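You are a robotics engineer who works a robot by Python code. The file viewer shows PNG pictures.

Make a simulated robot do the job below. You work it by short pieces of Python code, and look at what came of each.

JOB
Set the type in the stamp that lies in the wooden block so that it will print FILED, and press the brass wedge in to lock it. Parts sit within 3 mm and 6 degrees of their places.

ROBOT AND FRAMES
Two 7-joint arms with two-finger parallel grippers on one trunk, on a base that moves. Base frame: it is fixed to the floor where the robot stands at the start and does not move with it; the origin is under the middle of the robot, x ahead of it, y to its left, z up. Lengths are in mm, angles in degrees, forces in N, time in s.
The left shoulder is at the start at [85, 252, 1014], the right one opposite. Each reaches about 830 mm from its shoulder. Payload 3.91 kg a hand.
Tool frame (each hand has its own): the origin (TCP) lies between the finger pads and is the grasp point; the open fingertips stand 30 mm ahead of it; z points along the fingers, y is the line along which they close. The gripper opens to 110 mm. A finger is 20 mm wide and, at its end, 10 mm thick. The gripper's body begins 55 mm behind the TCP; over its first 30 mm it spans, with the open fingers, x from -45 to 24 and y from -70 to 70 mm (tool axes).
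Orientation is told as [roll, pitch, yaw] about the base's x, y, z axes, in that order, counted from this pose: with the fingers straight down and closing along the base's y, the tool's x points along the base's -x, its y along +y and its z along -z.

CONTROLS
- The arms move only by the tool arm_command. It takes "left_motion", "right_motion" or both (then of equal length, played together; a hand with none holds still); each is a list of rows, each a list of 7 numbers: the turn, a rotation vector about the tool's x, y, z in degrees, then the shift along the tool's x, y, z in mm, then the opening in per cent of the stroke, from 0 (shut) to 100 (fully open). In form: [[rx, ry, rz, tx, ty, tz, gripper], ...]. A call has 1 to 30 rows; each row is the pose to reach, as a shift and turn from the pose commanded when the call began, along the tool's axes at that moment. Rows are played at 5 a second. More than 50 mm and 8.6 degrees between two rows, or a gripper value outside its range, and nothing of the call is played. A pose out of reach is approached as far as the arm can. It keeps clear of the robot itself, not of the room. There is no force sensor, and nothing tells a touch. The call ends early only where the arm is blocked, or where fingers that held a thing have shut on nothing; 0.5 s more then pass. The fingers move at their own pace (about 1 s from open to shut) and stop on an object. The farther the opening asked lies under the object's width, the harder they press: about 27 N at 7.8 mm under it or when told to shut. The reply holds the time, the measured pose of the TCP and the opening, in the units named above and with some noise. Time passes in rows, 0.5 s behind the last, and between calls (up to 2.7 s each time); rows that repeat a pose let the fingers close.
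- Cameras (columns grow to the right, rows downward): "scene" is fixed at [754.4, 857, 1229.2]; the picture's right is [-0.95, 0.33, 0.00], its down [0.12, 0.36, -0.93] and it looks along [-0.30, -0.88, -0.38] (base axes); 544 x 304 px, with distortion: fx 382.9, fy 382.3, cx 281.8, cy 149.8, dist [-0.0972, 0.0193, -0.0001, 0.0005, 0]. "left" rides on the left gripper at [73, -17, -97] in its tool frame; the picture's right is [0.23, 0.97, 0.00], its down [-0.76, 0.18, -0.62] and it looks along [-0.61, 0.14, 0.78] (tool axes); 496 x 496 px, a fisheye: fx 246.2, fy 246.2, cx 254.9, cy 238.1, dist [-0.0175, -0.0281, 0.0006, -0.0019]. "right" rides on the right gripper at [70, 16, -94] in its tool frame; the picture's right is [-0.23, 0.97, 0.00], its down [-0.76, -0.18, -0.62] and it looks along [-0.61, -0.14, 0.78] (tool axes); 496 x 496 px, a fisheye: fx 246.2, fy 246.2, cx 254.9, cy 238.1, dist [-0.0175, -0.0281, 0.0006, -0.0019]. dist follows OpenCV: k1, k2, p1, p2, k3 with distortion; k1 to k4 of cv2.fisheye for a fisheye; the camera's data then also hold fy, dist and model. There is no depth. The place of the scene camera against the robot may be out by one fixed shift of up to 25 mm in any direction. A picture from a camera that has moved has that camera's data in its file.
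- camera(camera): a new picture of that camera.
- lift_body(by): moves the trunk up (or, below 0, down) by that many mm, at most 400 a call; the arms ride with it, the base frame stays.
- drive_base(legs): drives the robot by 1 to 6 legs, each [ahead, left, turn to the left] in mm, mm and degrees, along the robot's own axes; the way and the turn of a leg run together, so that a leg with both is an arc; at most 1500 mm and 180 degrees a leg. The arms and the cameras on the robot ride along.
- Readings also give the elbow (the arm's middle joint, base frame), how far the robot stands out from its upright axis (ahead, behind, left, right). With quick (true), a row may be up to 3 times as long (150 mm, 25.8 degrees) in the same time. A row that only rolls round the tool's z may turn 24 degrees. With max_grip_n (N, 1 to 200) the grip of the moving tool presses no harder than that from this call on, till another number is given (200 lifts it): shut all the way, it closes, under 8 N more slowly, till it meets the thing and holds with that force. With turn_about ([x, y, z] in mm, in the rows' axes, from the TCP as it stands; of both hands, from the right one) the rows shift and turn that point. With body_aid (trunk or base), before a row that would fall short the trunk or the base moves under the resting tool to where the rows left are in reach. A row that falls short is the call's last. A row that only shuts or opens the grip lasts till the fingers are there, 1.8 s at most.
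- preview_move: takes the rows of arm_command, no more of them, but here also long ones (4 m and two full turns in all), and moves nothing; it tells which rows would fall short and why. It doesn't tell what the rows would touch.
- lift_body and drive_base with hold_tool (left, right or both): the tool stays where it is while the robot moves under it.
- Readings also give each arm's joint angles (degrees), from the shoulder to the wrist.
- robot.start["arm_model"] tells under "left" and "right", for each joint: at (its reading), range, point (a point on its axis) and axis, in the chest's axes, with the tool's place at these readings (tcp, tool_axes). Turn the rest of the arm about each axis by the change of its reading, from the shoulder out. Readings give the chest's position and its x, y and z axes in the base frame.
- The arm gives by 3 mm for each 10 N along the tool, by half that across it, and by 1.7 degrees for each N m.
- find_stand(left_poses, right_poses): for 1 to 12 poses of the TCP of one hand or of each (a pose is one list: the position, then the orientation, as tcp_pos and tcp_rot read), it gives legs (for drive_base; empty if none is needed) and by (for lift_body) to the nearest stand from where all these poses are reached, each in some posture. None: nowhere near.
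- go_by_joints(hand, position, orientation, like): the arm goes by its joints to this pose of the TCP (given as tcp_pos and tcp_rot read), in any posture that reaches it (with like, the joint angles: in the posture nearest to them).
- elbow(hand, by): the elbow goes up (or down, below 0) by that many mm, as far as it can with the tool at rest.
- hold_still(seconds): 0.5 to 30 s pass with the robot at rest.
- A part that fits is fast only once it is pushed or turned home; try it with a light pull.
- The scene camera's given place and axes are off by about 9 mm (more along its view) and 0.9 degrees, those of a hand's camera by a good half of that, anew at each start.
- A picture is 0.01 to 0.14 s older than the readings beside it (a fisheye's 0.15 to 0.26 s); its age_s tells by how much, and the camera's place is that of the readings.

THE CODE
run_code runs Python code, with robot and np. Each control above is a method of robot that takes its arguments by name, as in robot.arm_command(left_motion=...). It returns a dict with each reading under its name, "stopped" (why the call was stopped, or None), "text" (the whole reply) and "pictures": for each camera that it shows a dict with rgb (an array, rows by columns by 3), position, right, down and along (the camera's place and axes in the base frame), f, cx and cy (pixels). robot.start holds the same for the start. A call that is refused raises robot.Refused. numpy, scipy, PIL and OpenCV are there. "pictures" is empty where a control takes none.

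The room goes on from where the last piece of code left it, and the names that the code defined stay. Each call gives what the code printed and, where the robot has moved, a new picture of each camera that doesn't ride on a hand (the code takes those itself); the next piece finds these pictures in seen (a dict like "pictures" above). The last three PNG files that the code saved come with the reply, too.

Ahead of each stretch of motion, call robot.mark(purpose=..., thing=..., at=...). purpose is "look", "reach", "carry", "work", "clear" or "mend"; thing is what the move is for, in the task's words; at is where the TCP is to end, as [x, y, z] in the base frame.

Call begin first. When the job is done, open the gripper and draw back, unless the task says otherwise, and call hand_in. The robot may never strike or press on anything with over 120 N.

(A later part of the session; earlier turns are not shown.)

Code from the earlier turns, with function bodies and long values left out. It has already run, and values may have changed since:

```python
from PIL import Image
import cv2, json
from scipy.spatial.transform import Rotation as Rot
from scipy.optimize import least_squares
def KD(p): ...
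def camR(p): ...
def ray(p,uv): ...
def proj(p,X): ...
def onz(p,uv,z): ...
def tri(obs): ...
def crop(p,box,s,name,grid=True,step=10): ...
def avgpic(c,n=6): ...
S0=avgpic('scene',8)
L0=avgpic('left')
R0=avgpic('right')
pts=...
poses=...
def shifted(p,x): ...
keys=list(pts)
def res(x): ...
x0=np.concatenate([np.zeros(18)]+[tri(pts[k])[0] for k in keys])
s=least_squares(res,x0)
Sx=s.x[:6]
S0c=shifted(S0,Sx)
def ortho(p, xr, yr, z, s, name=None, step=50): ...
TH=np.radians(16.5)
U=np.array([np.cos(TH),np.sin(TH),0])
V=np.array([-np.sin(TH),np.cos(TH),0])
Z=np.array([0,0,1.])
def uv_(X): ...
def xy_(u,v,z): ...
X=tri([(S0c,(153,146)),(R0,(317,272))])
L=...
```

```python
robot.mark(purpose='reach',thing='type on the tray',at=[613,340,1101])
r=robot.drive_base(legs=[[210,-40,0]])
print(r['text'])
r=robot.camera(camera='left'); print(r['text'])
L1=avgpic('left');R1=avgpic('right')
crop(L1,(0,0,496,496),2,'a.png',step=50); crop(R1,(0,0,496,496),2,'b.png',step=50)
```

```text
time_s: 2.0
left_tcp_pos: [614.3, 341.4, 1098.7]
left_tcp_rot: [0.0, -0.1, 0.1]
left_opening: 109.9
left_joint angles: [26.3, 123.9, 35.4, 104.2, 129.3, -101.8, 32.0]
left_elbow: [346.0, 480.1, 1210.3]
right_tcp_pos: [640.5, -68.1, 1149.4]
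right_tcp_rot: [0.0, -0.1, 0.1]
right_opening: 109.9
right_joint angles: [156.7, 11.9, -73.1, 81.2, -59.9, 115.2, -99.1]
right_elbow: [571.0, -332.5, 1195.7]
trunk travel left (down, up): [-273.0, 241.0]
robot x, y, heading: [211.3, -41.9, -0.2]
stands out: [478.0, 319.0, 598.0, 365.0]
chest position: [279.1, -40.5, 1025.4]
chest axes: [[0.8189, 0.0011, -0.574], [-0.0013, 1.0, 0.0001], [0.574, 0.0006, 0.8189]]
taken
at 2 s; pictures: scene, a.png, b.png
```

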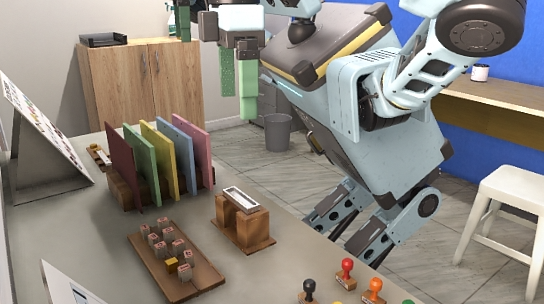

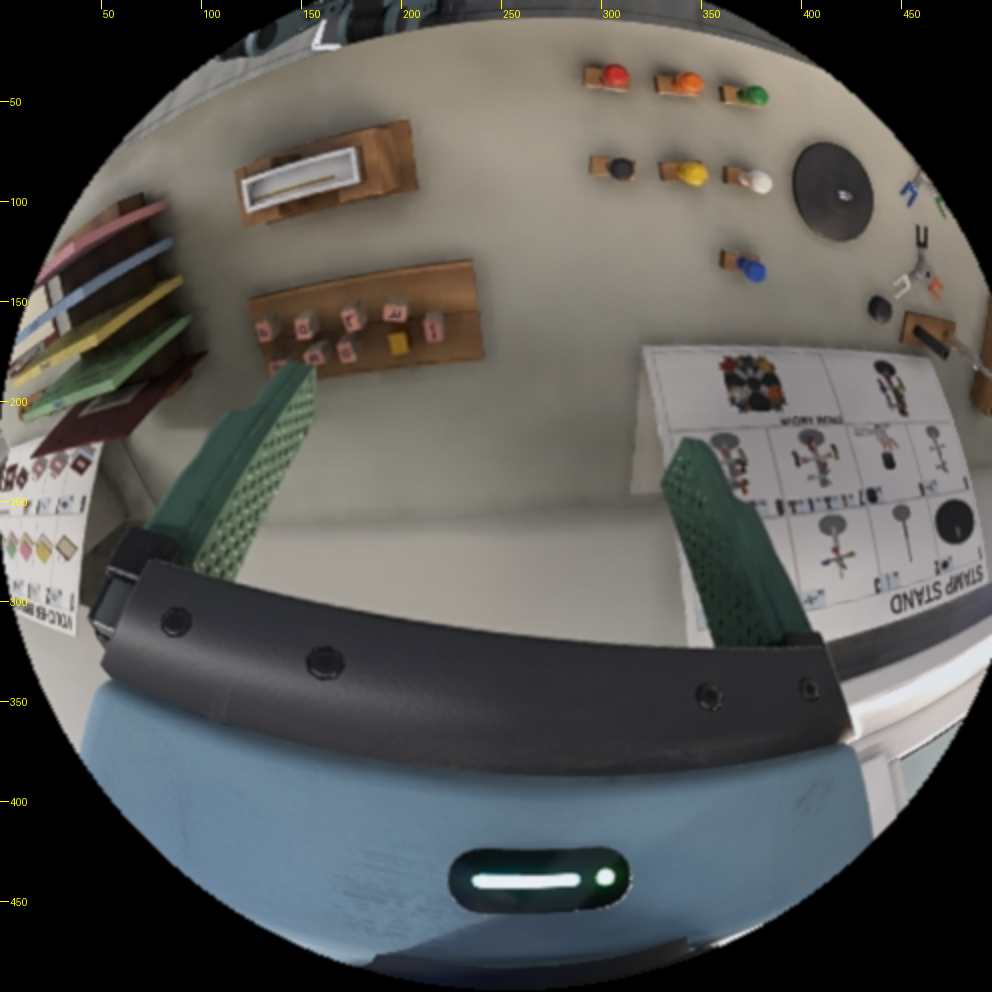

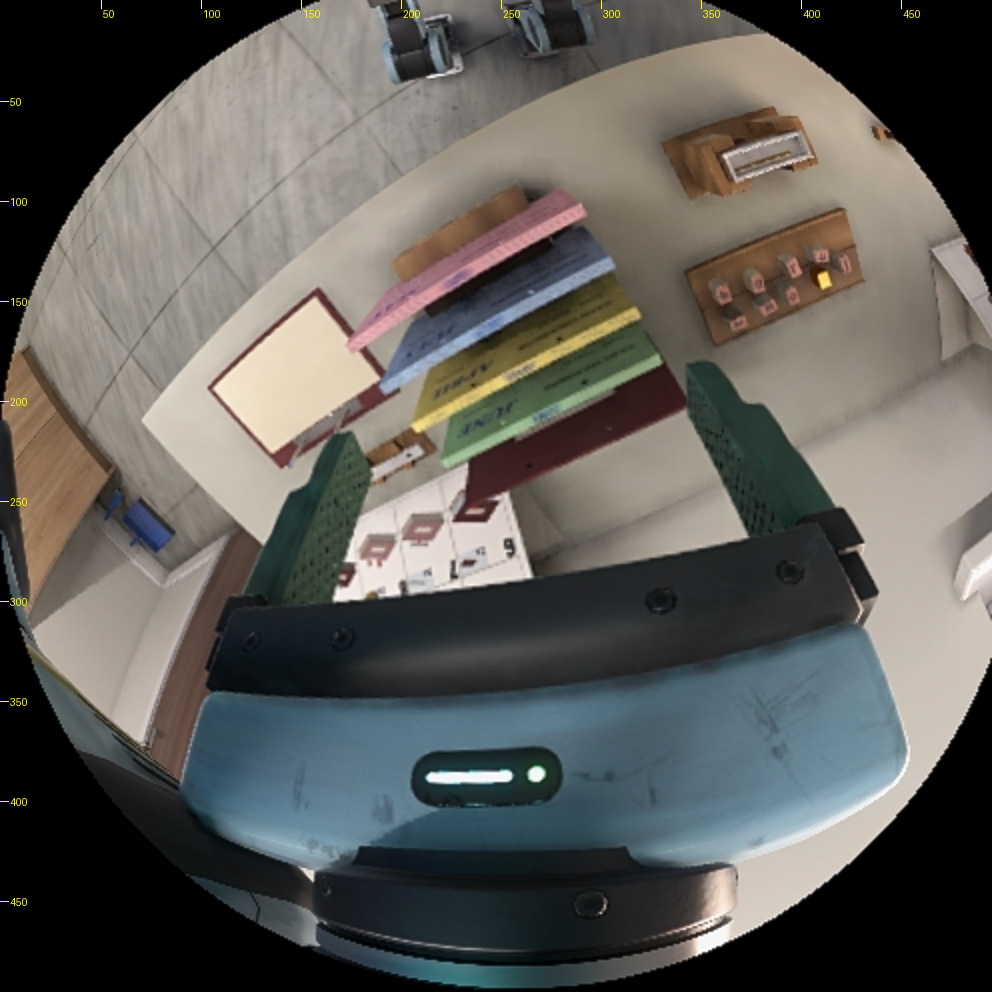

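```python
def orthoT(p,ur,vr,z,s,name=None,step=10,gain=1.0):
    # u up, v left
    from PIL import ImageDraw
    xs=ur[1]-np.arange(int((ur[1]-ur[0])*s))/s; ys=vr[1]-np.arange(int((vr[1]-vr[0])*s))/s
    X,Y=np.meshgrid(xs,ys,indexing='ij'); W=X.reshape(-1,1)*U+Y.reshape(-1,1)*V+z*Z
    uv=proj(p,W).astype(np.float32)
    im=cv2.remap(np.asarray(p['rgb'],np.float32),uv[:,0].reshape(X.shape),uv[:,1].reshape(X.shape),cv2.INTER_CUBIC)
    I=Image.fromarray(np.clip(im*gain,0,255).astype(np.uint8)); d=ImageDraw.Draw(I)
    if step:
      for x in np.arange(np.ceil(ur[0]/step)*step,ur[1],step):
        d.line([0,(ur[1]-x)*s,10,(ur[1]-x)*s],fill=(255,255,0)); d.text((12,(ur[1]-x)*s-5),'%d'%x,fill=(255,255,0))
        for y in np.arange(np.ceil(vr[0]/step)*step,vr[1],step):
            a,b=(vr[1]-y)*s,(ur[1]-x)*s; d.ellipse([a-1,b-1,a+1,b+1],fill=(0,255,255))
      for y in np.arange(np.ceil(vr[0]/step)*step,vr[1],step):
        d.line([(vr[1]-y)*s,0,(vr[1]-y)*s,10],fill=(255,255,0)); d.text(((vr[1]-y)*s+2,10),'%d'%y,fill=(255,255,0))
    if name: I.save(name)
    return I
def vstack(ims,name):
    W=max(i.width for i in ims); I=Image.new('RGB',(W,sum(i.height for i in ims))); y=0
    for i in ims: I.paste(i,(0,y)); y+=i.height
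    if name: I.save(name)
    return I
def hstack(ims,name):
    H=max(i.height for i in ims); I=Image.new('RGB',(sum(i.width for i in ims),H)); x=0
    for i in ims: I.paste(i,(x,0)); x+=i.width
    if name: I.save(name)
    return I
vstack([orthoT(p,(725,815),(-115,115),781,5,gain=1.2) for p in (L1,R1,S0c)],'a.png')
vstack([orthoT(p,(580,650),(-80,80),830,6,gain=1.2) for p in (L1,R1,S0c)],'b.png')
```

```text
at 2 s; pictures: a.png, b.png
```

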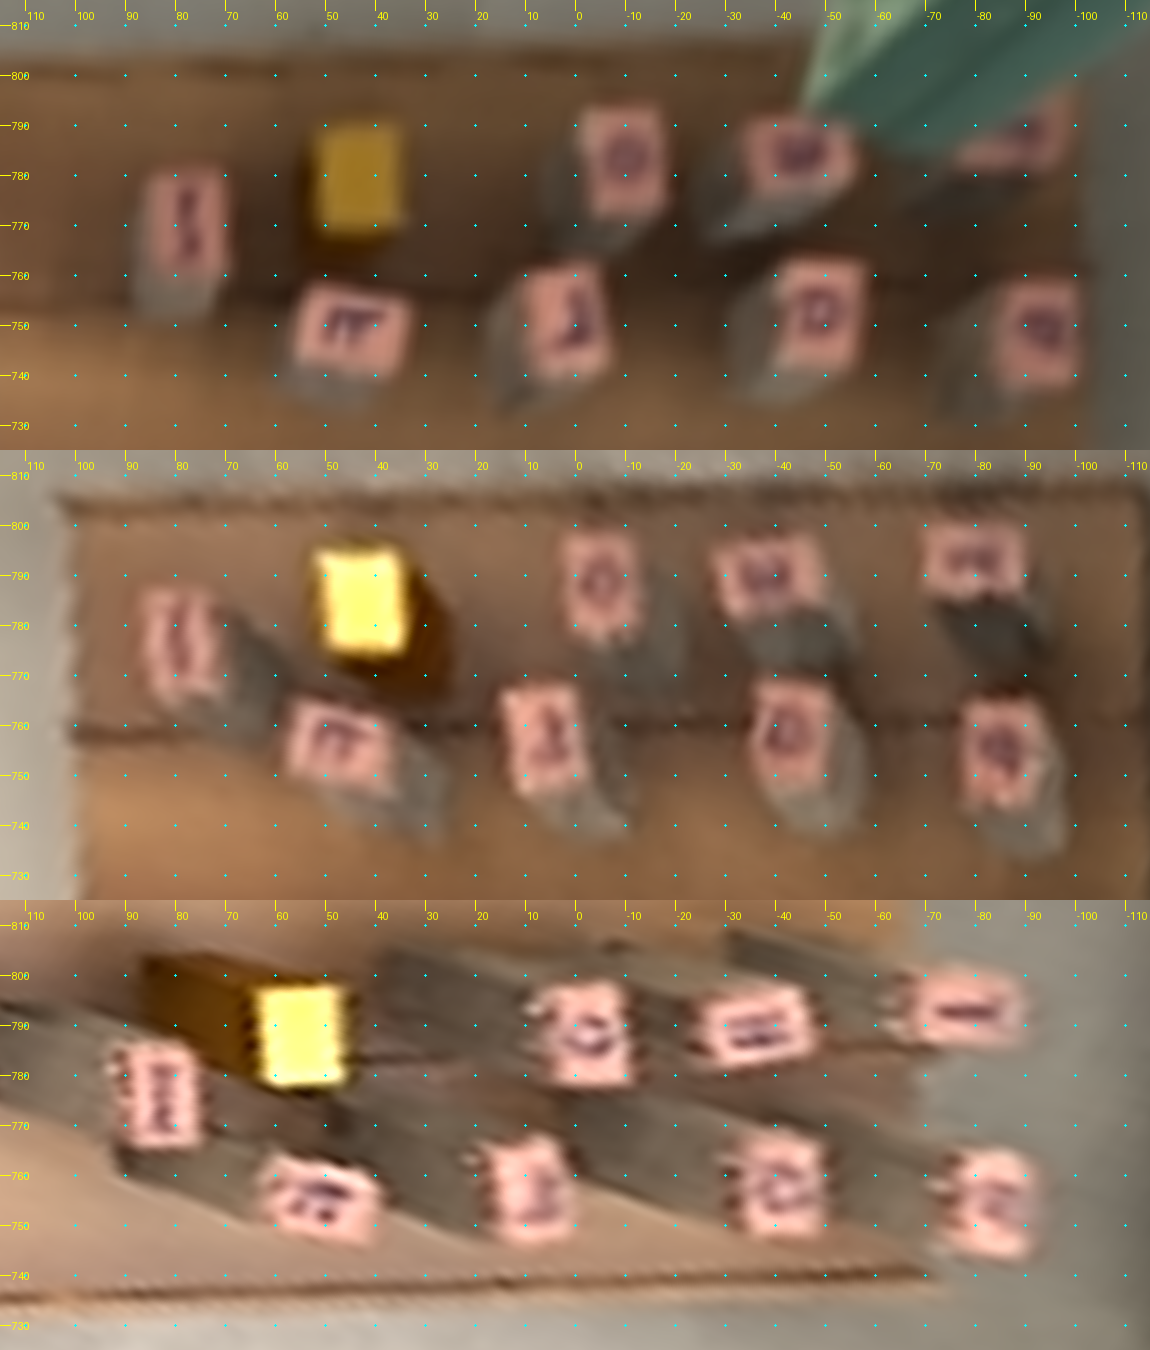

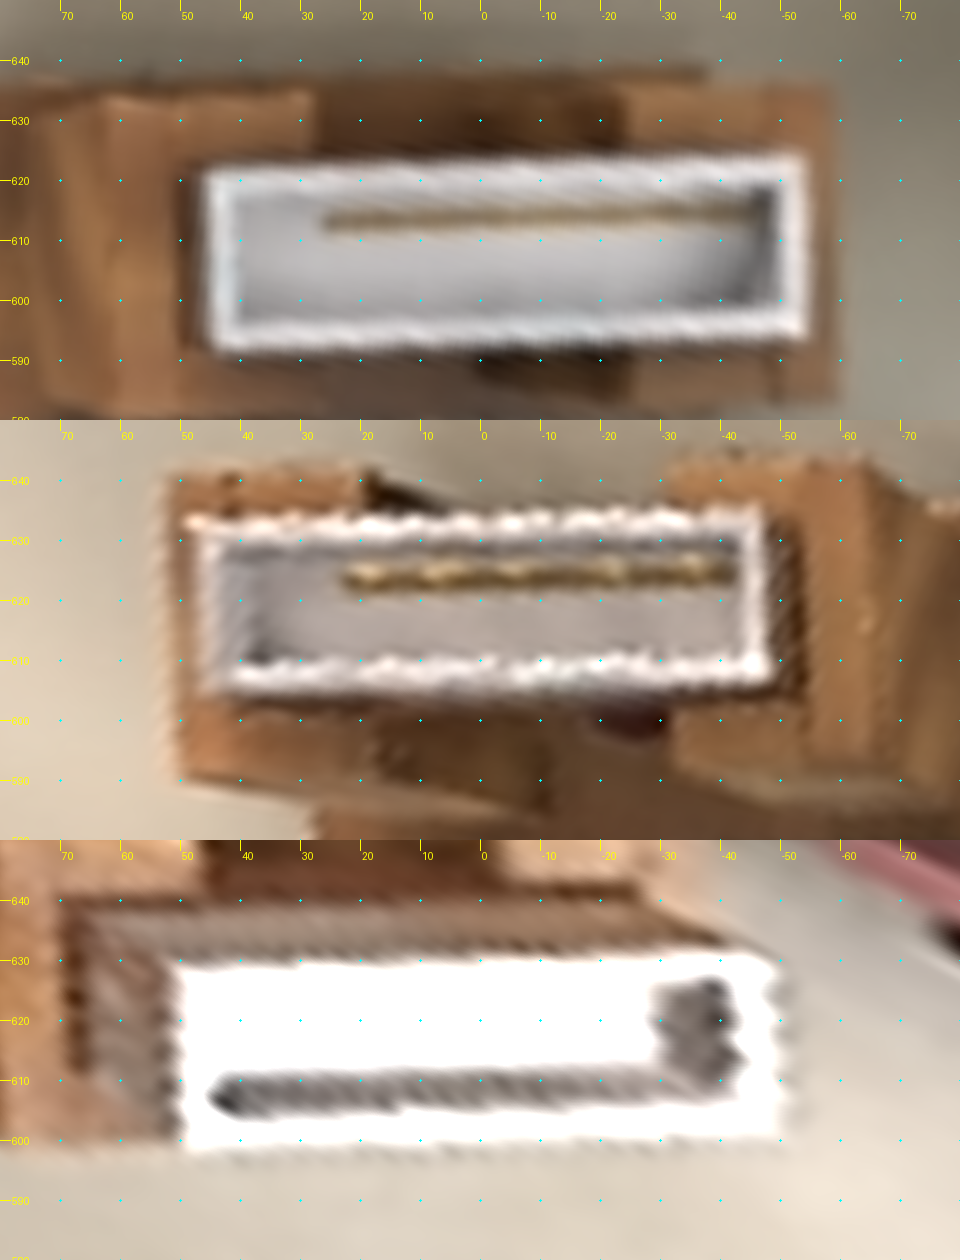

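```python
from scipy.spatial.transform import Slerp
R00=np.diag([-1.,1,-1])
def Rrpy(r): return Rot.from_euler('xyz',r,degrees=True).as_matrix()@R00
def rpy(Rm): return Rot.from_matrix(Rm@R00.T).as_euler('xyz',degrees=True)
# nominal camera in tool
Cn_t=np.array([73.,-17,-97])
ps=[robot.camera(camera='left')['pictures']['left'] for i in range(10)]
print(np.array([p['position'] for p in ps])); print(np.array([p['along'] for p in ps])*100)
print(robot.camera(camera='left').keys())
Rt=Rrpy(robot.start['left_tcp_rot']); print(Rt.T@(L0['position']-robot.start['left_tcp_pos']), np.round(Rt.T@camR(L0),4).tolist())
Rt=Rrpy([0,-.1,.1]); print(Rt.T@(L1['position']-np.array([614.3, 341.4, 1098.7])), np.round(Rt.T@camR(L1),4).tolist())
```

```text
[[ 539.8  323.5 1197.5]
 [ 539.8  323.5 1197.5]
 [ 539.8  323.5 1197.5]
 [ 539.8  323.5 1197.5]
 [ 539.8  323.5 1197.5]
 [ 539.8  323.5 1197.5]
 [ 539.8  323.5 1197.5]
 [ 539.8  323.5 1197.5]
 [ 539.8  323.5 1197.5]
 [ 539.8  323.5 1197.5]]
[[ 60.91  14.38 -78.  ]
 [ 60.91  14.38 -78.  ]
 [ 60.91  14.38 -78.  ]
 [ 60.91  14.38 -78.  ]
 [ 60.91  14.38 -78.  ]
 [ 60.91  14.38 -78.  ]
 [ 60.91  14.38 -78.  ]
 [ 60.91  14.38 -78.  ]
 [ 60.91  14.38 -78.  ]
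 [ 60.91  14.38 -78.  ]]
dict_keys(['stopped', 'text', 'taken', 'pictures'])
[ 72.47 -16.6  -95.25] [[0.2292, -0.7612, -0.6066], [0.9734, 0.1787, 0.1434], [-0.0007, -0.6234, 0.7819]]
[ 74.36 -17.77 -98.93] [[0.2284, -0.7604, -0.608], [0.9736, 0.1784, 0.1427], [-0.0, -0.6245, 0.781]]
at 2 s; pictures: none, as the robot has not moved
```

```python
print(R0['position'],R1['position'],L0['position'],L1['position'])
def Rpsi(psi): return Rrpy([0,0,psi+16.5])
cmd={'p':np.array([613.2,340.6,1100.2]),'R':Rrpy([0,-0.1,0.08]),'g':100.}
LOG=[]
def rows_from(poses):
    rows=[]
    for p,Rm,g in poses:
        rv=Rot.from_matrix(cmd['R'].T@Rm).as_rotvec(degrees=True); t=cmd['R'].T@(np.array(p)-cmd['p'])
        rows.append([float(a) for a in list(rv)+list(t)+[min(100,max(0,g))]])
    return rows
def ease(t): return 0.35*t+0.65*(3*t*t-2*t**3)
def line(p1,R1_,g1,n,start=None):
    p0,R0_,g0=start if start else (cmd['p'],cmd['R'],cmd['g'])
    rv=Rot.from_matrix(R0_.T@R1_).as_rotvec(); out=[]
    for i in range(1,n+1):
        t=ease(i/n); out.append((p0+(np.array(p1)-p0)*t,R0_@Rot.from_rotvec(rv*t).as_matrix(),g0+(g1-g0)*t))
    return out
def check(poses):
    pp,RR=cmd['p'],cmd['R']; ds=[];da=[]
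    for p,Rm,g in poses:
        ds.append(np.linalg.norm(p-pp)); da.append(np.degrees(Rot.from_matrix(RR.T@Rm).magnitude())); pp,RR=p,Rm
    return len(poses),round(max(ds),1),round(max(da),1)
def play(poses,**kw):
    r=robot.arm_command(left_motion=rows_from(poses),**kw)
    cmd['p'],cmd['R'],cmd['g']=np.array(poses[-1][0]),poses[-1][1],poses[-1][2]
    LOG.append((dict(cmd),{k:v for k,v in r.items() if k!='pictures'}))
    print('stopped',r['stopped'],'t',r['time_s'],'cmd',uv_(cmd['p']),rpy(cmd['R'])-[0,0,16.5],'meas',uv_(r['left_tcp_pos']),np.array(r['left_tcp_rot'])-[0,0,16.5],'open',r['left_opening'])
    return r
path=line(xy_(715,45,925),Rpsi(-8),100,9)
print(check(path)); print(robot.preview_move(left_motion=rows_from(path))['text'])
```

```text
[ 360.9  -12.3 1243.8] [ 570.5  -51.3 1244.7] [ 330.   363.4 1196.3] [ 539.8  323.5 1197.5]
(9, np.float64(30.5), np.float64(1.2))
every row is in reach
at 2 s; pictures: scene
```

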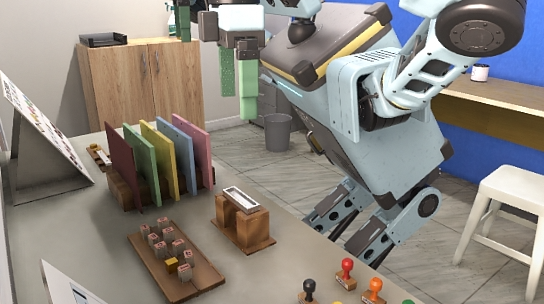

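```python
robot.mark(purpose='reach',thing='type F',at=[float(a) for a in xy_(754,47,799)])
r=play(path); print(r['text'])
L2=avgpic('left',8); R2=avgpic('right'); S2=avgpic('scene')
print(L2['position'],R2['position'])
crop(L2,(0,0,496,496),2,'c.png',step=50)
orthoT(L2,(725,815),(-115,115),781,6,'a.png',gain=1.3)
orthoT(L2,(580,650),(-70,70),830,9,'b.png',gain=1.1)
```

```text
stopped None t 4.2 cmd [715.  45. 925.] [ 0.  0. -8.] meas [715.96  46.05 923.8 ] [ 0.1  0.1 -7.9] open 109.9
time_s: 4.2
left_tcp_pos: [673.4, 247.5, 923.8]
left_tcp_rot: [0.1, 0.1, 8.6]
left_opening: 109.9
left_joint angles: [3.0, 135.3, 33.3, 115.5, 122.0, -68.9, 53.0]
left_elbow: [445.7, 433.4, 1211.5]
right_tcp_pos: [640.3, -68.0, 1149.7]
right_tcp_rot: [0.0, -0.2, 0.1]
right_opening: 109.9
right_joint angles: [156.8, 11.9, -73.1, 81.2, -59.9, 115.2, -99.1]
right_elbow: [574.2, -331.2, 1197.9]
left joints allow a turn about the tool's z of: [230.0, -120.0]
trunk travel left (down, up): [-273.0, 241.0]
robot x, y, heading: [211.7, -42.0, -0.2]
stands out: [516.0, 319.0, 555.0, 365.0]
chest position: [279.0, -40.4, 1025.5]
chest axes: [[0.8192, 0.0011, -0.5735], [-0.0014, 1.0, 0.0], [0.5735, 0.0008, 0.8192]]
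[ 601.8  219.5 1022.1] [ 570.2  -51.3 1245. ]
at 4 s; pictures: scene, c.png, a.png, b.png
```

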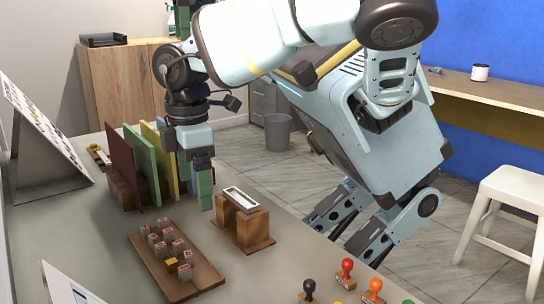

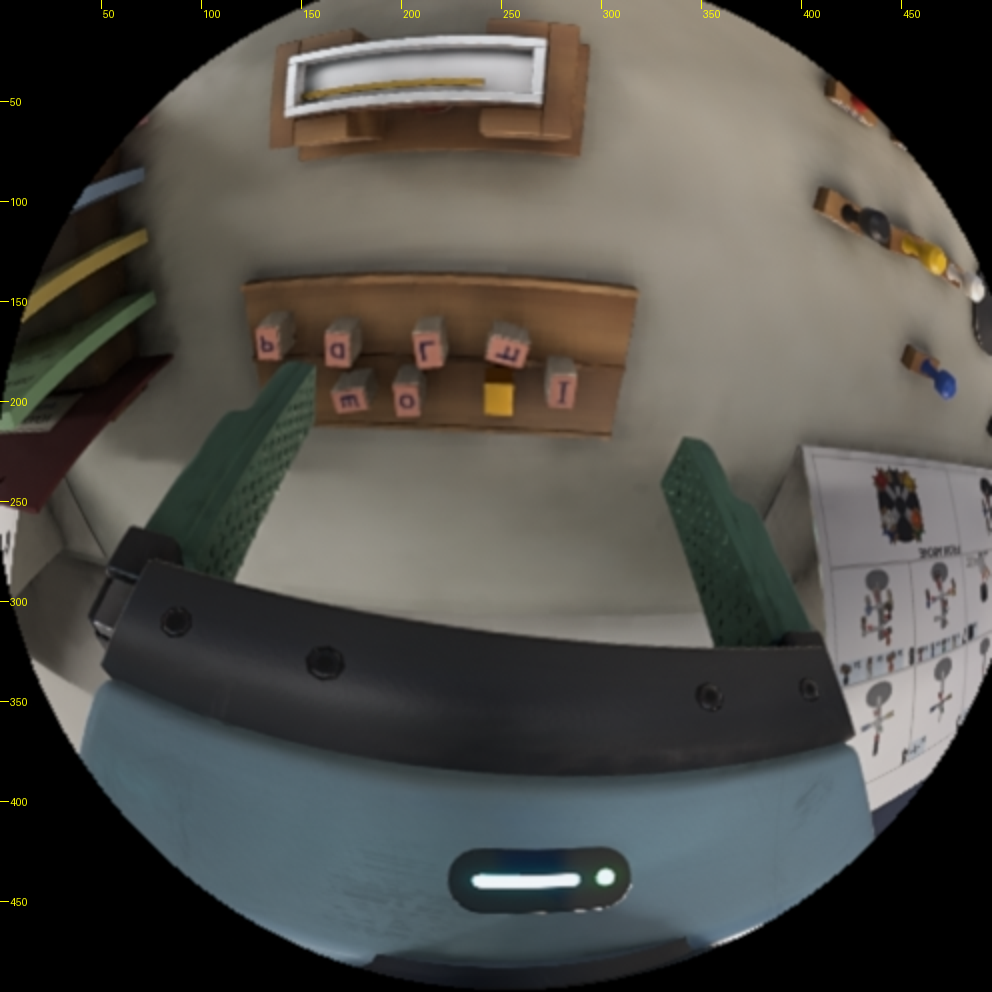

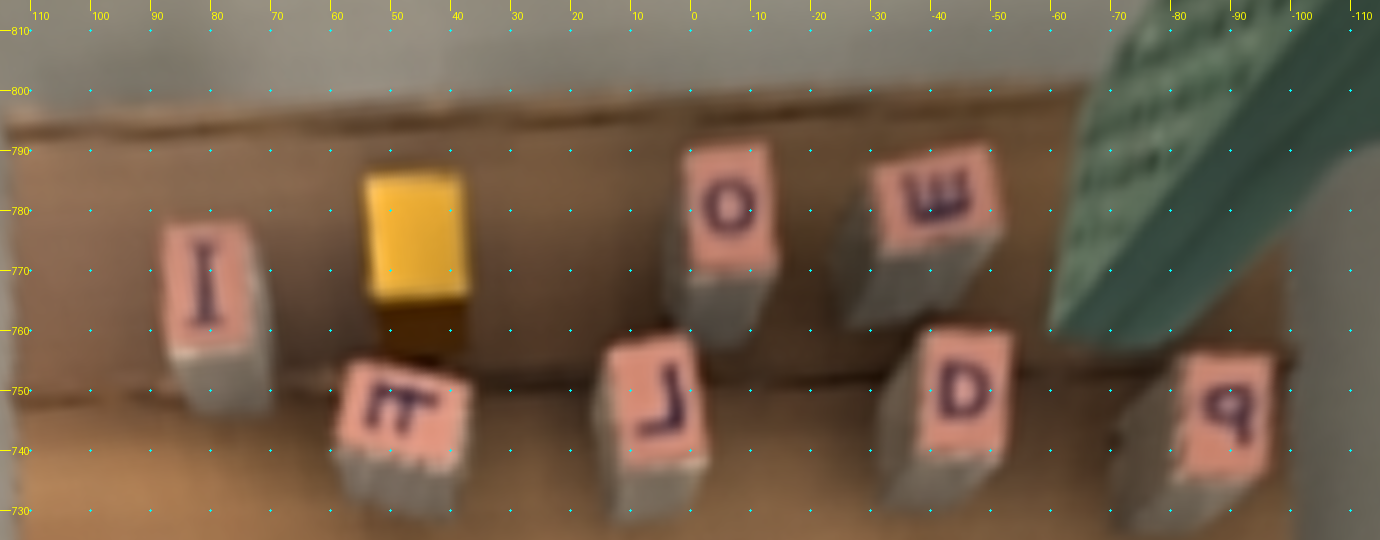

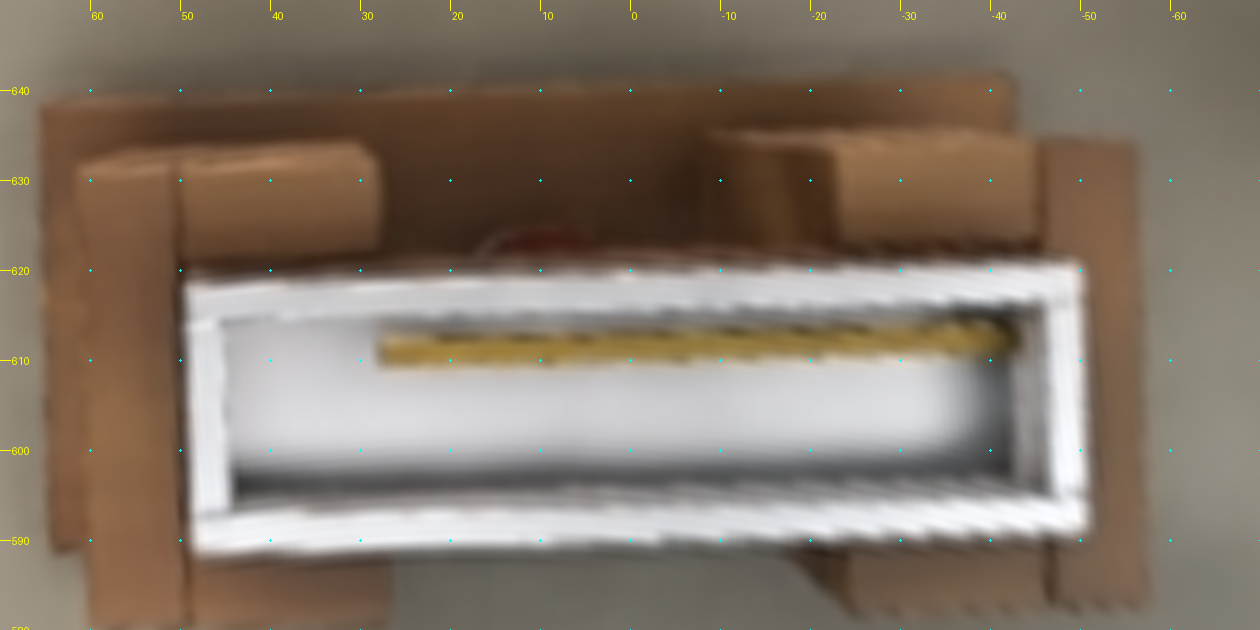

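```python
from PIL import ImageDraw
Cn_R=np.array([[0.2284, -0.7604, -0.608], [0.9736, 0.1784, 0.1427], [0.0, -0.6245, 0.781]])
u_,s_,vt_=np.linalg.svd(Cn_R); Cn_R=u_@vt_
def toolpose(p):
    Rt=camR(p)@Cn_R.T; return p['position']-Rt@Cn_t,Rt
for p in (L0,L1,L2):
    t,Rt=toolpose(p); print(t,uv_(t),rpy(Rt))
def toolcam(x=np.zeros(6)):
    Rm=Rot.from_rotvec(np.radians(x[3:6])).as_matrix()@Cn_R
    q={k:L0[k] for k in ['f','fy','cx','cy','dist','model']}
    q.update(position=Cn_t+x[:3],right=Rm[:,0],down=Rm[:,1],along=Rm[:,2]); return q
def overlay(p,cam,box,s,polys,name=None,gain=1.0,step=10):
    im=crop(np.asarray(p['rgb'],float)*gain,box,s,None,step=step); d=ImageDraw.Draw(im)
    for pl in polys:
        pl=np.array(pl,float); q=np.concatenate([np.linspace(a,b,8) for a,b in zip(pl[:-1],pl[1:])])
        w=(proj(cam,q)-np.array(box[:2])+.5)*s; d.line([tuple(a) for a in w],fill=(255,0,0),width=1)
    if name: im.save(name)
    return im
def fingers(o):
    out=[]
    for sg in (1,-1):
        y=sg*o/2; y2=y+sg*10
        out+= [[[10,y,-40],[10,y,30],[-10,y,30],[-10,y,-40]],[[10,y,30],[10,y2,30],[10,y2,0]]]
    return out
hstack([overlay(L2,toolcam(),(80,170,170,300),8,fingers(110),gain=1.6),overlay(L2,toolcam(),(320,205,410,335),8,fingers(110),gain=1.6)],'a.png')
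hstack([overlay(L2,toolcam(),(80,170,170,300),8,[],gain=1.6),overlay(L2,toolcam(),(320,205,410,335),8,[],gain=1.6)],'b.png')
```

```text
[ 403.17  380.49 1099.44] [ 494.63  250.31 1099.44] [ 0.02 -0.11  0.04]
[ 612.94  340.63 1100.63] [ 684.44  152.52 1100.63] [ 0.  -0.1  0.1]
[671.18 247.14 924.9 ] [713.74  46.34 924.9 ] [0.12 0.19 8.4 ]
at 4 s; pictures: a.png, b.png
```

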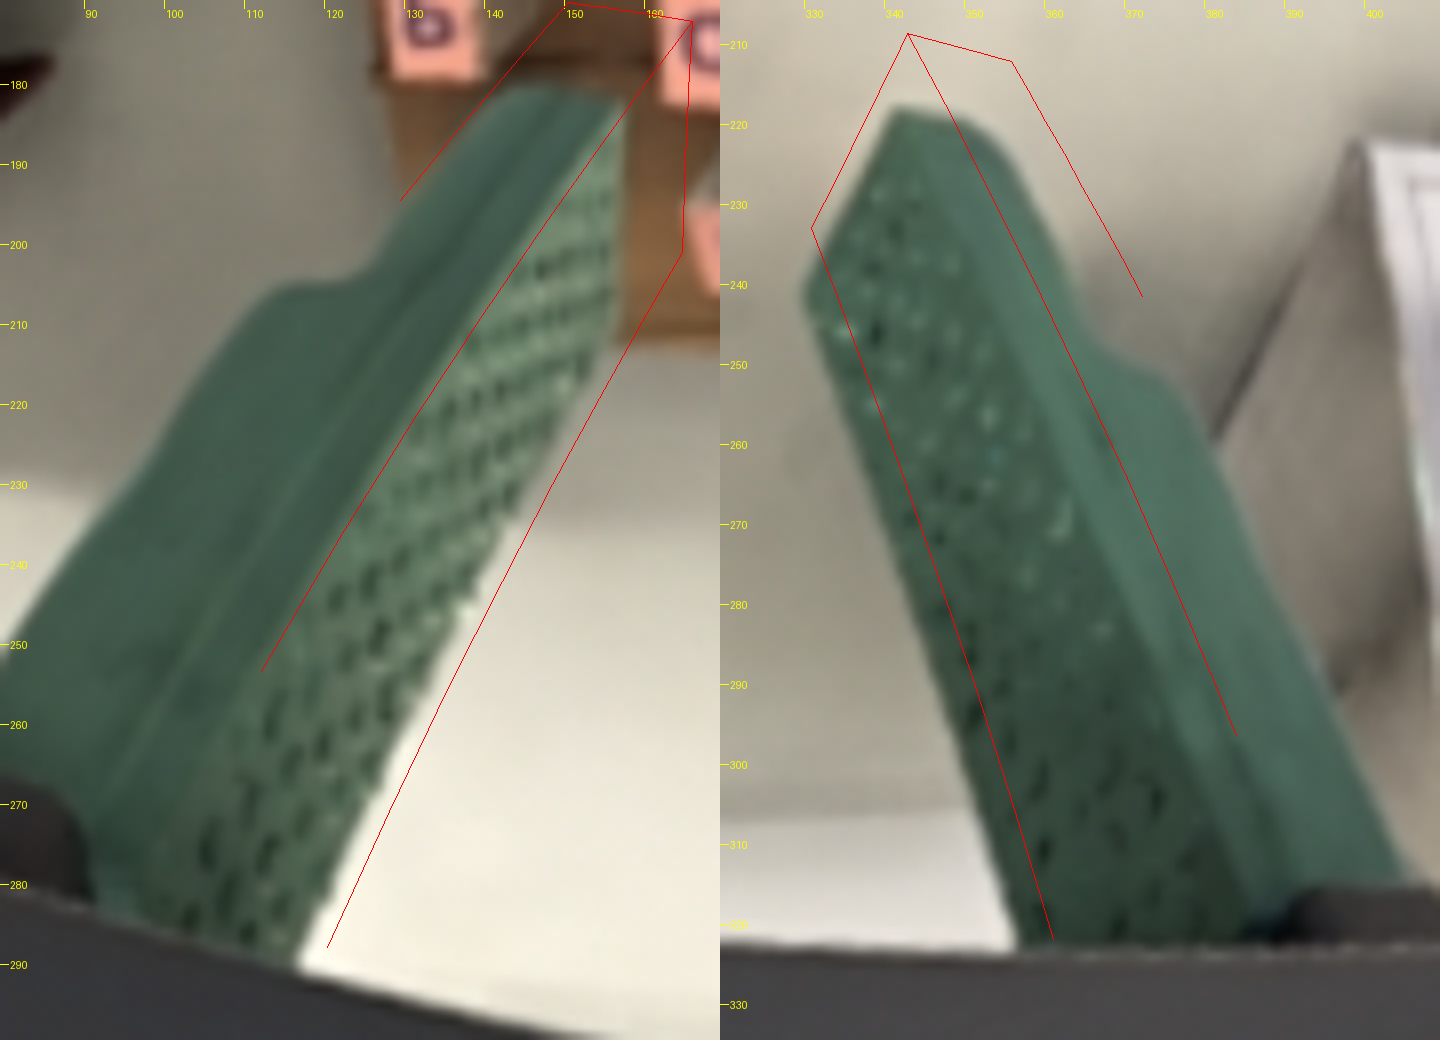

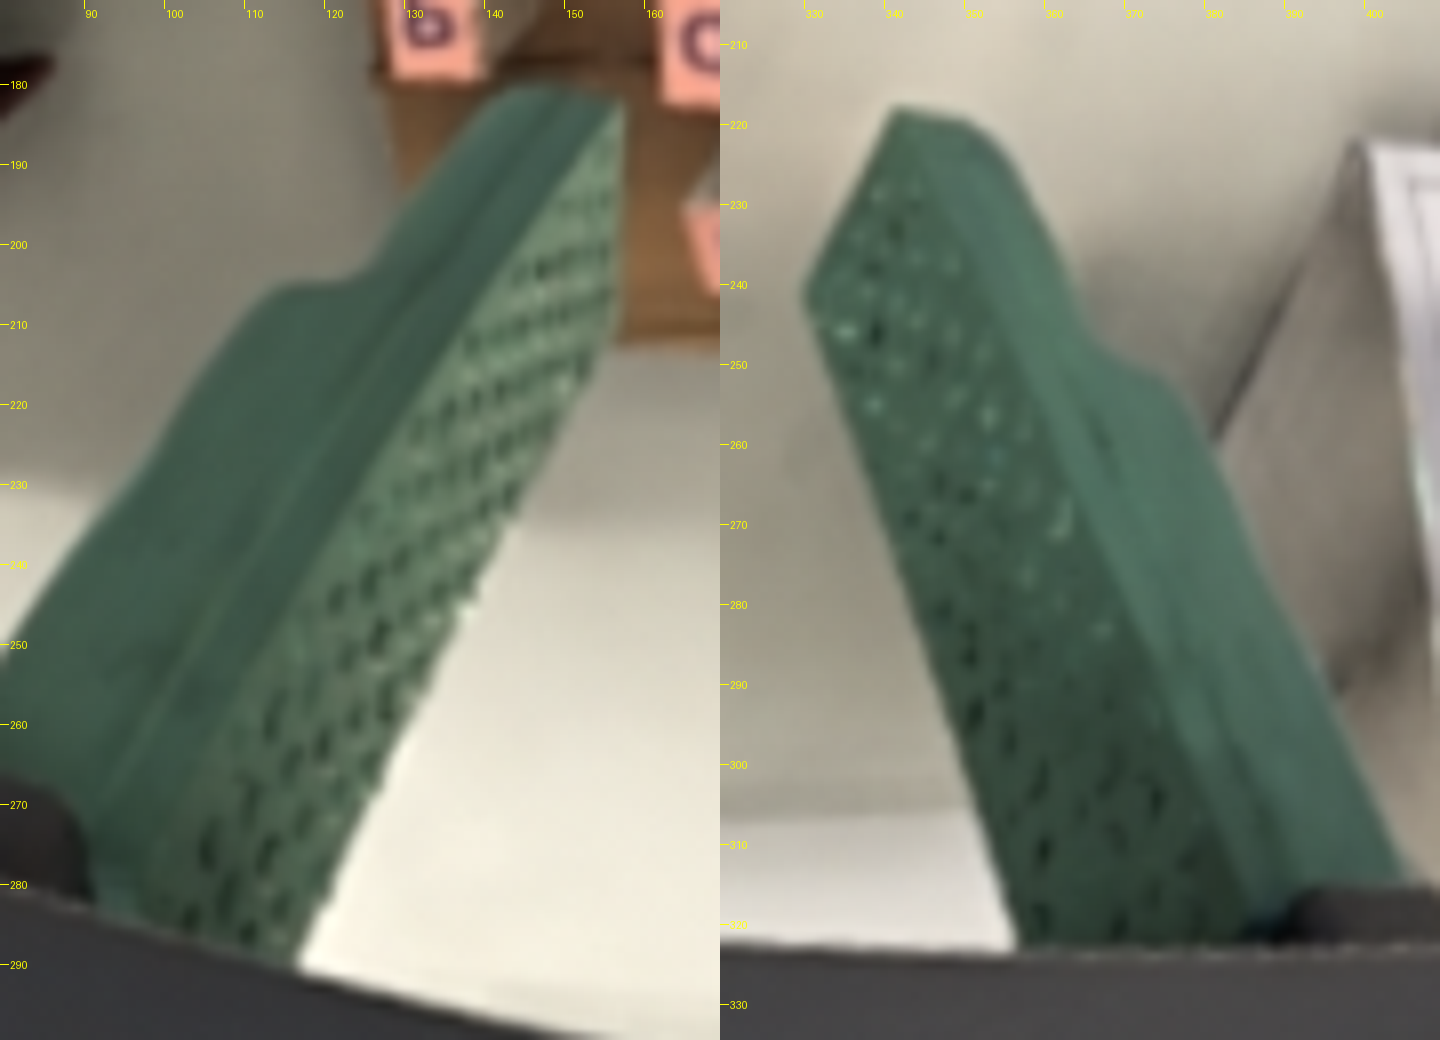

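```python
def o2p(p,c,r_,u1,v1,s,z): return proj(p,xy_(u1-r_/s,v1-c/s,z))[0]
OBS={}
VIEWS={'L0':L0,'L1':L1,'L2':L2,'R0':R0,'R1':R1,'S':S0}
def add(view,pp,d,u1,v1,s,z,sig):
    for k,(c,r_) in d.items(): OBS[(view,k)]=(o2p(pp,c,r_,u1,v1,s,z),sig)
add('L2',L2,dict(I=(210,285),F=(405,415),L=(657,402),D=(965,392),P=(1226,415),O=(729,206),E=(936,199),W=(416,236)),815,115,6,781,.4)
add('L1',L1,dict(I=(187,222),F=(352,332),L=(565,322),D=(818,312),P=(1040,333),O=(625,163),W=(358,180)),815,115,5,781,.4)
add('R1',R1,dict(I=(180,192),F=(340,295),L=(545,290),D=(790,282),P=(1000,303),O=(600,137),E=(767,128),T=(973,113),W=(362,152)),815,115,5,781,.4)
add('S',S0c,dict(I=(160,197),F=(320,300),L=(532,292),D=(780,288),P=(995,303),O=(590,135),E=(757,127),T=(968,110),W=(302,135)),815,115,5,781,.4)
add('L2',L2,dict(FL=(186,284),FR=(1081,260),NR=(1089,529),NL=(193,555)),650,70,9,830,.4)
add('L1',L1,dict(FL=(207,168),FR=(804,154),NR=(806,335),NL=(214,352)),650,80,6,830,.5)
add('R1',R1,dict(FL=(195,95),FR=(762,88),NR=(770,262),NL=(205,275)),650,80,6,830,.6)
add('S',S0c,dict(FL=(172,128),FR=(775,110),NR=(783,295),NL=(182,312)),650,80,6,830,.6)
for k,n in (('I','I'),('t2','F'),('wedge','W'),('baseNL','bNL'),('trayNL','tNL'),('t3','L'),('t4','O'),('t5','E'),('t6','P'),('t7','T')):
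    for p,uv in pts[k]:
        vn='L0' if p is L0 else 'R0' if p is R0 else 'S'
        if (vn,n) not in OBS: OBS[(vn,n)]=(np.array(uv,float),.6)
FING=[((10,-55,30),(157.4,182.2)),((-10,-55,30),(156,211.5)),((10,55,30),(341,217.5)),((-10,55,30),(329.5,241.5))]
FEDGE=[((-10,-55),(116.7,290)),((-10,55),(356.5,322))]
def corr(p,x,dp=np.zeros(3)):
    t,Rt=toolpose(p); c=toolcam(x); q=dict(p); q['position']=t+dp+Rt@c['position']
    for k in ['right','down','along']: q[k]=Rt@c[k]
    return q
def bundle(wf=1.0,sp=0.6,verbose=True):
    names=sorted({k for v,k in OBS}); lv=[v for v in VIEWS if v[0]=='L']; n0=18+3*len(lv)
    def cams(x):
        m={}
        for v,p in VIEWS.items():
            m[v]=shifted(p,x[:6]) if v[0]=='S' else shifted(p,x[12:18]) if v[0]=='R' else corr(p,x[6:12],x[18+3*lv.index(v):21+3*lv.index(v)])
        return m
    def res(x):
        m=cams(x); out=[x[:3]/15,x[3:6]/0.6,x[6:9]/4,x[9:12]/.4,x[12:15]/4,x[15:18]/.4,x[18:n0]/sp]
        X=x[n0:].reshape(-1,3)
        for v in VIEWS:
            ks=[k for vv,k in OBS if vv==v]
            if ks: out.append(((proj(m[v],X[[names.index(k) for k in ks]])-np.array([OBS[(v,k)][0] for k in ks]))/np.array([OBS[(v,k)][1] for k in ks])[:,None]).ravel())
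        c=toolcam(x[6:12])
        for Xf,uv in FING: out.append(wf*(proj(c,Xf)[0]-uv)/.7)
        for (a,b),uv in FEDGE:
            d=ray(c,uv); n=np.cross(d,Z); n/=np.linalg.norm(n); out.append([wf*n@(np.array([a,b,0])-c['position'])/.5])
        return np.concatenate(out)
    x0=np.concatenate([Sx,np.zeros(n0-6)]+[tri([(VIEWS[v],o[0]) for (v,kk),o in OBS.items() if kk==k])[0] for k in names])
    s=least_squares(res,x0,loss='soft_l1',f_scale=2); x=s.x; sd=np.sqrt(np.diag(np.linalg.inv(s.jac.T@s.jac)))
    PT={k:uv_(x[n0+3*i:n0+3+3*i]) for i,k in enumerate(names)}
    if verbose:
        print('cost',s.cost,len(s.fun)-len(x)); print('S',x[:6],'\nL',x[6:12],sd[6:12],'\nR',x[12:18]); print(dict(zip(lv,x[18:n0].reshape(-1,3)))); print('fing',s.fun[-2*len(FING)-len(FEDGE):])
        for i,k in enumerate(names): print(k,PT[k],sd[n0+3*i:n0+3+3*i])
    return x,PT,cams(x)
x,PT,CM=bundle(1.0); _=bundle(0.01)
```

```text
cost 25.2160639533659 97
S [-24.34 -15.11 -23.42   0.32   0.35  -0.75] 
L [ 1.23  2.01  7.66 -0.43  0.53  0.25] [0.48 0.47 0.6  0.17 0.18 0.14] 
R [-16.08  -4.56   6.15  -0.24   0.06   0.08]
{'L0': array([ 0.15, -0.18,  0.15]), 'L1': array([-0.7 ,  0.05, -0.21]), 'L2': array([ 0.76,  0.24, -0.02])}
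fing [-0.63 -0.76  0.8  -0.28  0.84 -0.37 -0.49  1.    0.18 -0.63]
D [745.47 -40.43 775.62] [1.21 0.98 1.64]
E [777.13 -35.98 775.39] [1.28 0.99 1.65]
F [742.94  51.41 774.67] [1.12 0.92 1.58]
FL [617.23  53.14 825.03] [0.98 0.76 1.68]
FR [619.53 -44.33 825.79] [1.   1.08 1.71]
I [764.24  83.64 775.19] [1.16 0.98 1.6 ]
L [744.35   9.68 775.35] [1.15 0.92 1.6 ]
NL [587.28  52.43 824.99] [1.05 0.78 1.66]
NR [589.99 -45.3  825.46] [1.04 1.12 1.7 ]
O [775.8   -2.03 775.78] [1.23 0.94 1.63]
P [741.54 -83.52 775.26] [1.26 1.06 1.66]
T [780.33 -77.89 775.56] [1.38 1.26 1.75]
W [774.51  49.42 770.73] [1.18 0.96 1.62]
bNL [567.46  78.59 743.4 ] [1.37 1.34 1.96]
tNL [707.58 121.3  750.32] [1.43 1.4  1.91]
cost 19.977271869409716 97
S [-16.37 -16.12 -20.53   0.36   0.4   -0.63] 
L [-7.56  0.44  5.24 -0.51  0.48  0.1 ] [4.16 3.12 4.15 0.25 0.2  0.18] 
R [-7.61 -4.2   7.84 -0.22 -0.05  0.08]
{'L0': array([ 0.12, -0.22,  0.13]), 'L1': array([-0.79,  0.4 , -0.34]), 'L2': array([ 0.83, -0.06,  0.1 ])}
fing [ 0.05 -0.24  0.05 -0.21  0.1  -0.2   0.08 -0.17 -0.05  0.12]
D [754.19 -42.87 778.55] [4.2  3.22 4.44]
E [785.82 -38.36 778.31] [4.21 3.23 4.45]
F [751.46  48.82 777.69] [4.21 3.24 4.39]
FL [625.91  50.16 828.04] [4.24 3.21 4.37]
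FR [628.44 -47.03 828.75] [4.24 3.17 4.42]
I [772.68  81.05 778.21] [4.21 3.26 4.4 ]
L [752.97   7.15 778.32] [4.2  3.23 4.4 ]
NL [596.04  49.38 828.  ] [4.28 3.21 4.37]
NR [598.99 -48.05 828.42] [4.28 3.18 4.42]
O [784.41  -4.48 778.73] [4.2  3.23 4.42]
P [750.35 -85.87 778.17] [4.21 3.22 4.46]
T [789.07 -80.21 778.43] [4.24 3.29 4.49]
W [783.02  46.91 773.74] [4.21 3.25 4.41]
bNL [576.11  75.8  746.67] [4.35 3.42 4.53]
tNL [716.01 118.67 753.52] [4.33 3.43 4.53]
at 4 s; pictures: none, as the robot has not moved
```

```python
Rt=Rrpy([0,-.15,0.0]); CnR_r=Rt.T@camR(R0); print(CnR_r)
def toolcamR(x=np.zeros(6)):
    Rm=Rot.from_rotvec(np.radians(x[3:6])).as_matrix()@CnR_r
    q={k:R0[k] for k in ['f','fy','cx','cy','dist','model']}
    q.update(position=np.array([70,16,-94.])+x[:3],right=Rm[:,0],down=Rm[:,1],along=Rm[:,2]); return q
hstack([overlay(R1,toolcamR(),(110,200,200,330),8,fingers(110),gain=1.3),overlay(R1,toolcamR(),(330,165,420,295),8,fingers(110),gain=1.3)],'a.png')
t,Rt=toolpose(L2)
fw=[[t+Rt@np.array(q) for q in pl] for pl in fingers(110)]
hstack([overlay(S2,CM['S'],(170,130,230,220),10,fw,gain=1.3),overlay(R2,shifted(R2,x[12:18]),(380,90,480,200),8,fw,gain=1.3)],'b.png')
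```

```text
[[-0.23 -0.76 -0.61]
 [ 0.97 -0.18 -0.14]
 [-0.   -0.62  0.78]]
at 4 s; pictures: a.png, b.png
```

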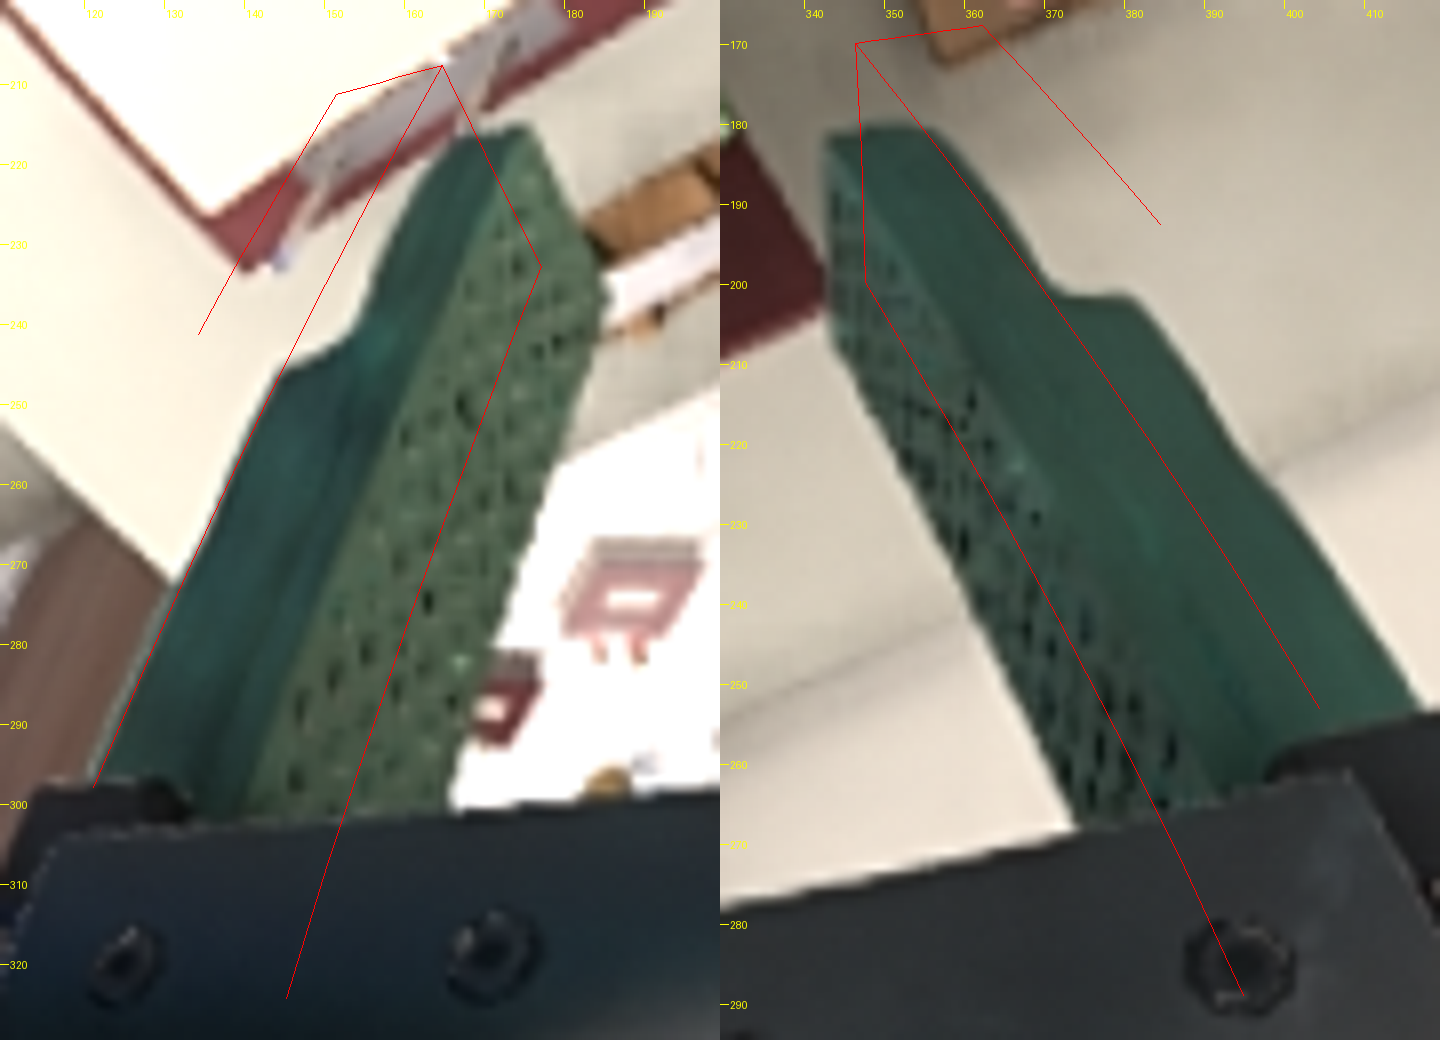

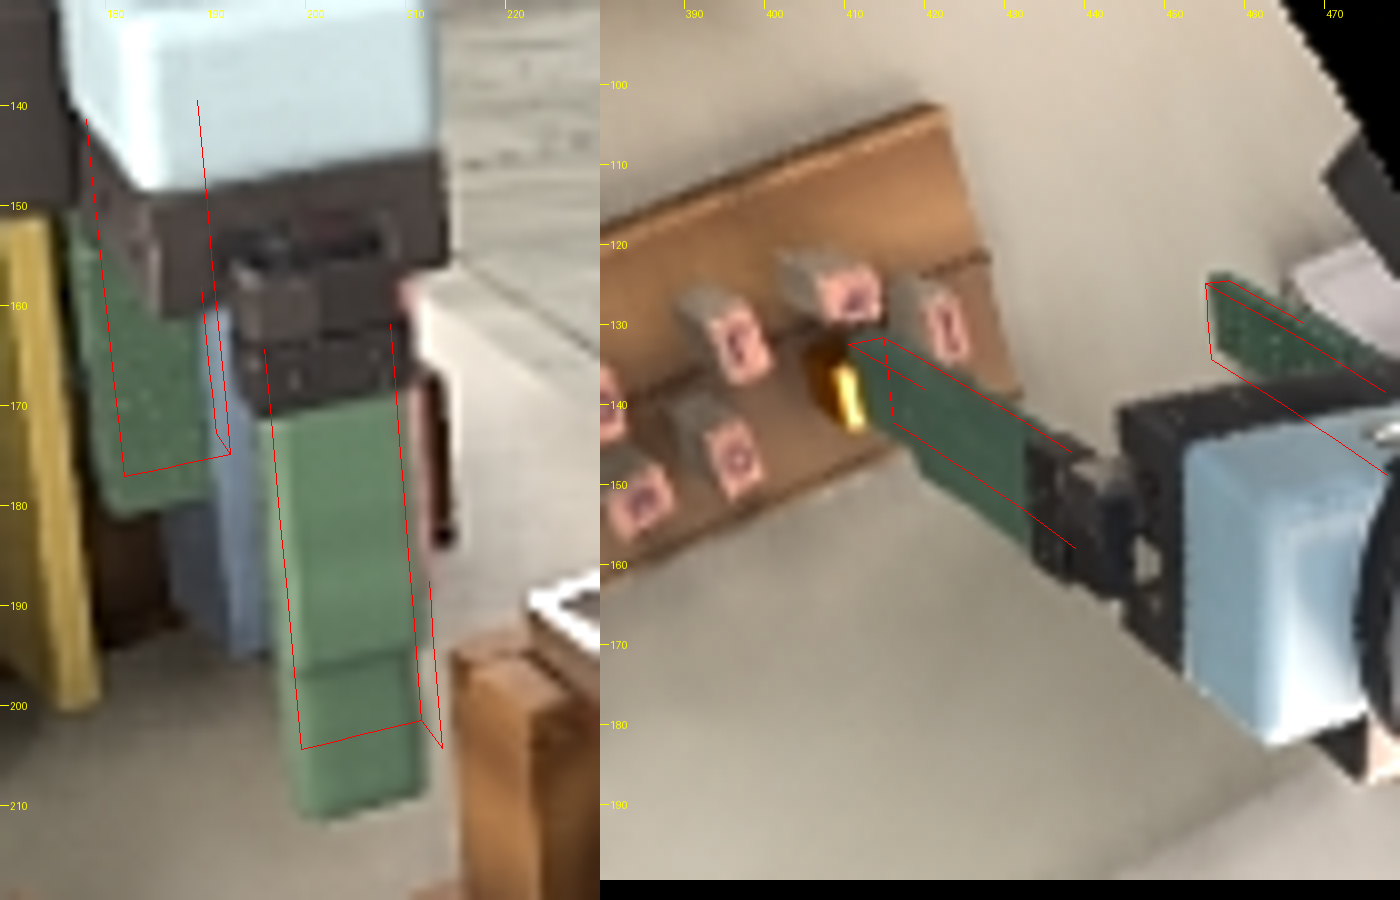

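```python
t,Rt=toolpose(L0)
fw=[[t+Rt@np.array(q) for q in pl] for pl in fingers(110)]
tr=np.array([431.0,-28.6,1149.5]); Rr=Rrpy([0,-.15,0])
fr=[[tr+Rr@np.array(q) for q in pl] for pl in fingers(110)]
hstack([overlay(S0,CM['S'],(255,0,300,50),10,fr,gain=1.0),overlay(S0,CM['S'],(345,40,435,125),10,fw,gain=1.0)],'b.png')
```

```text
at 4 s; pictures: b.png
```

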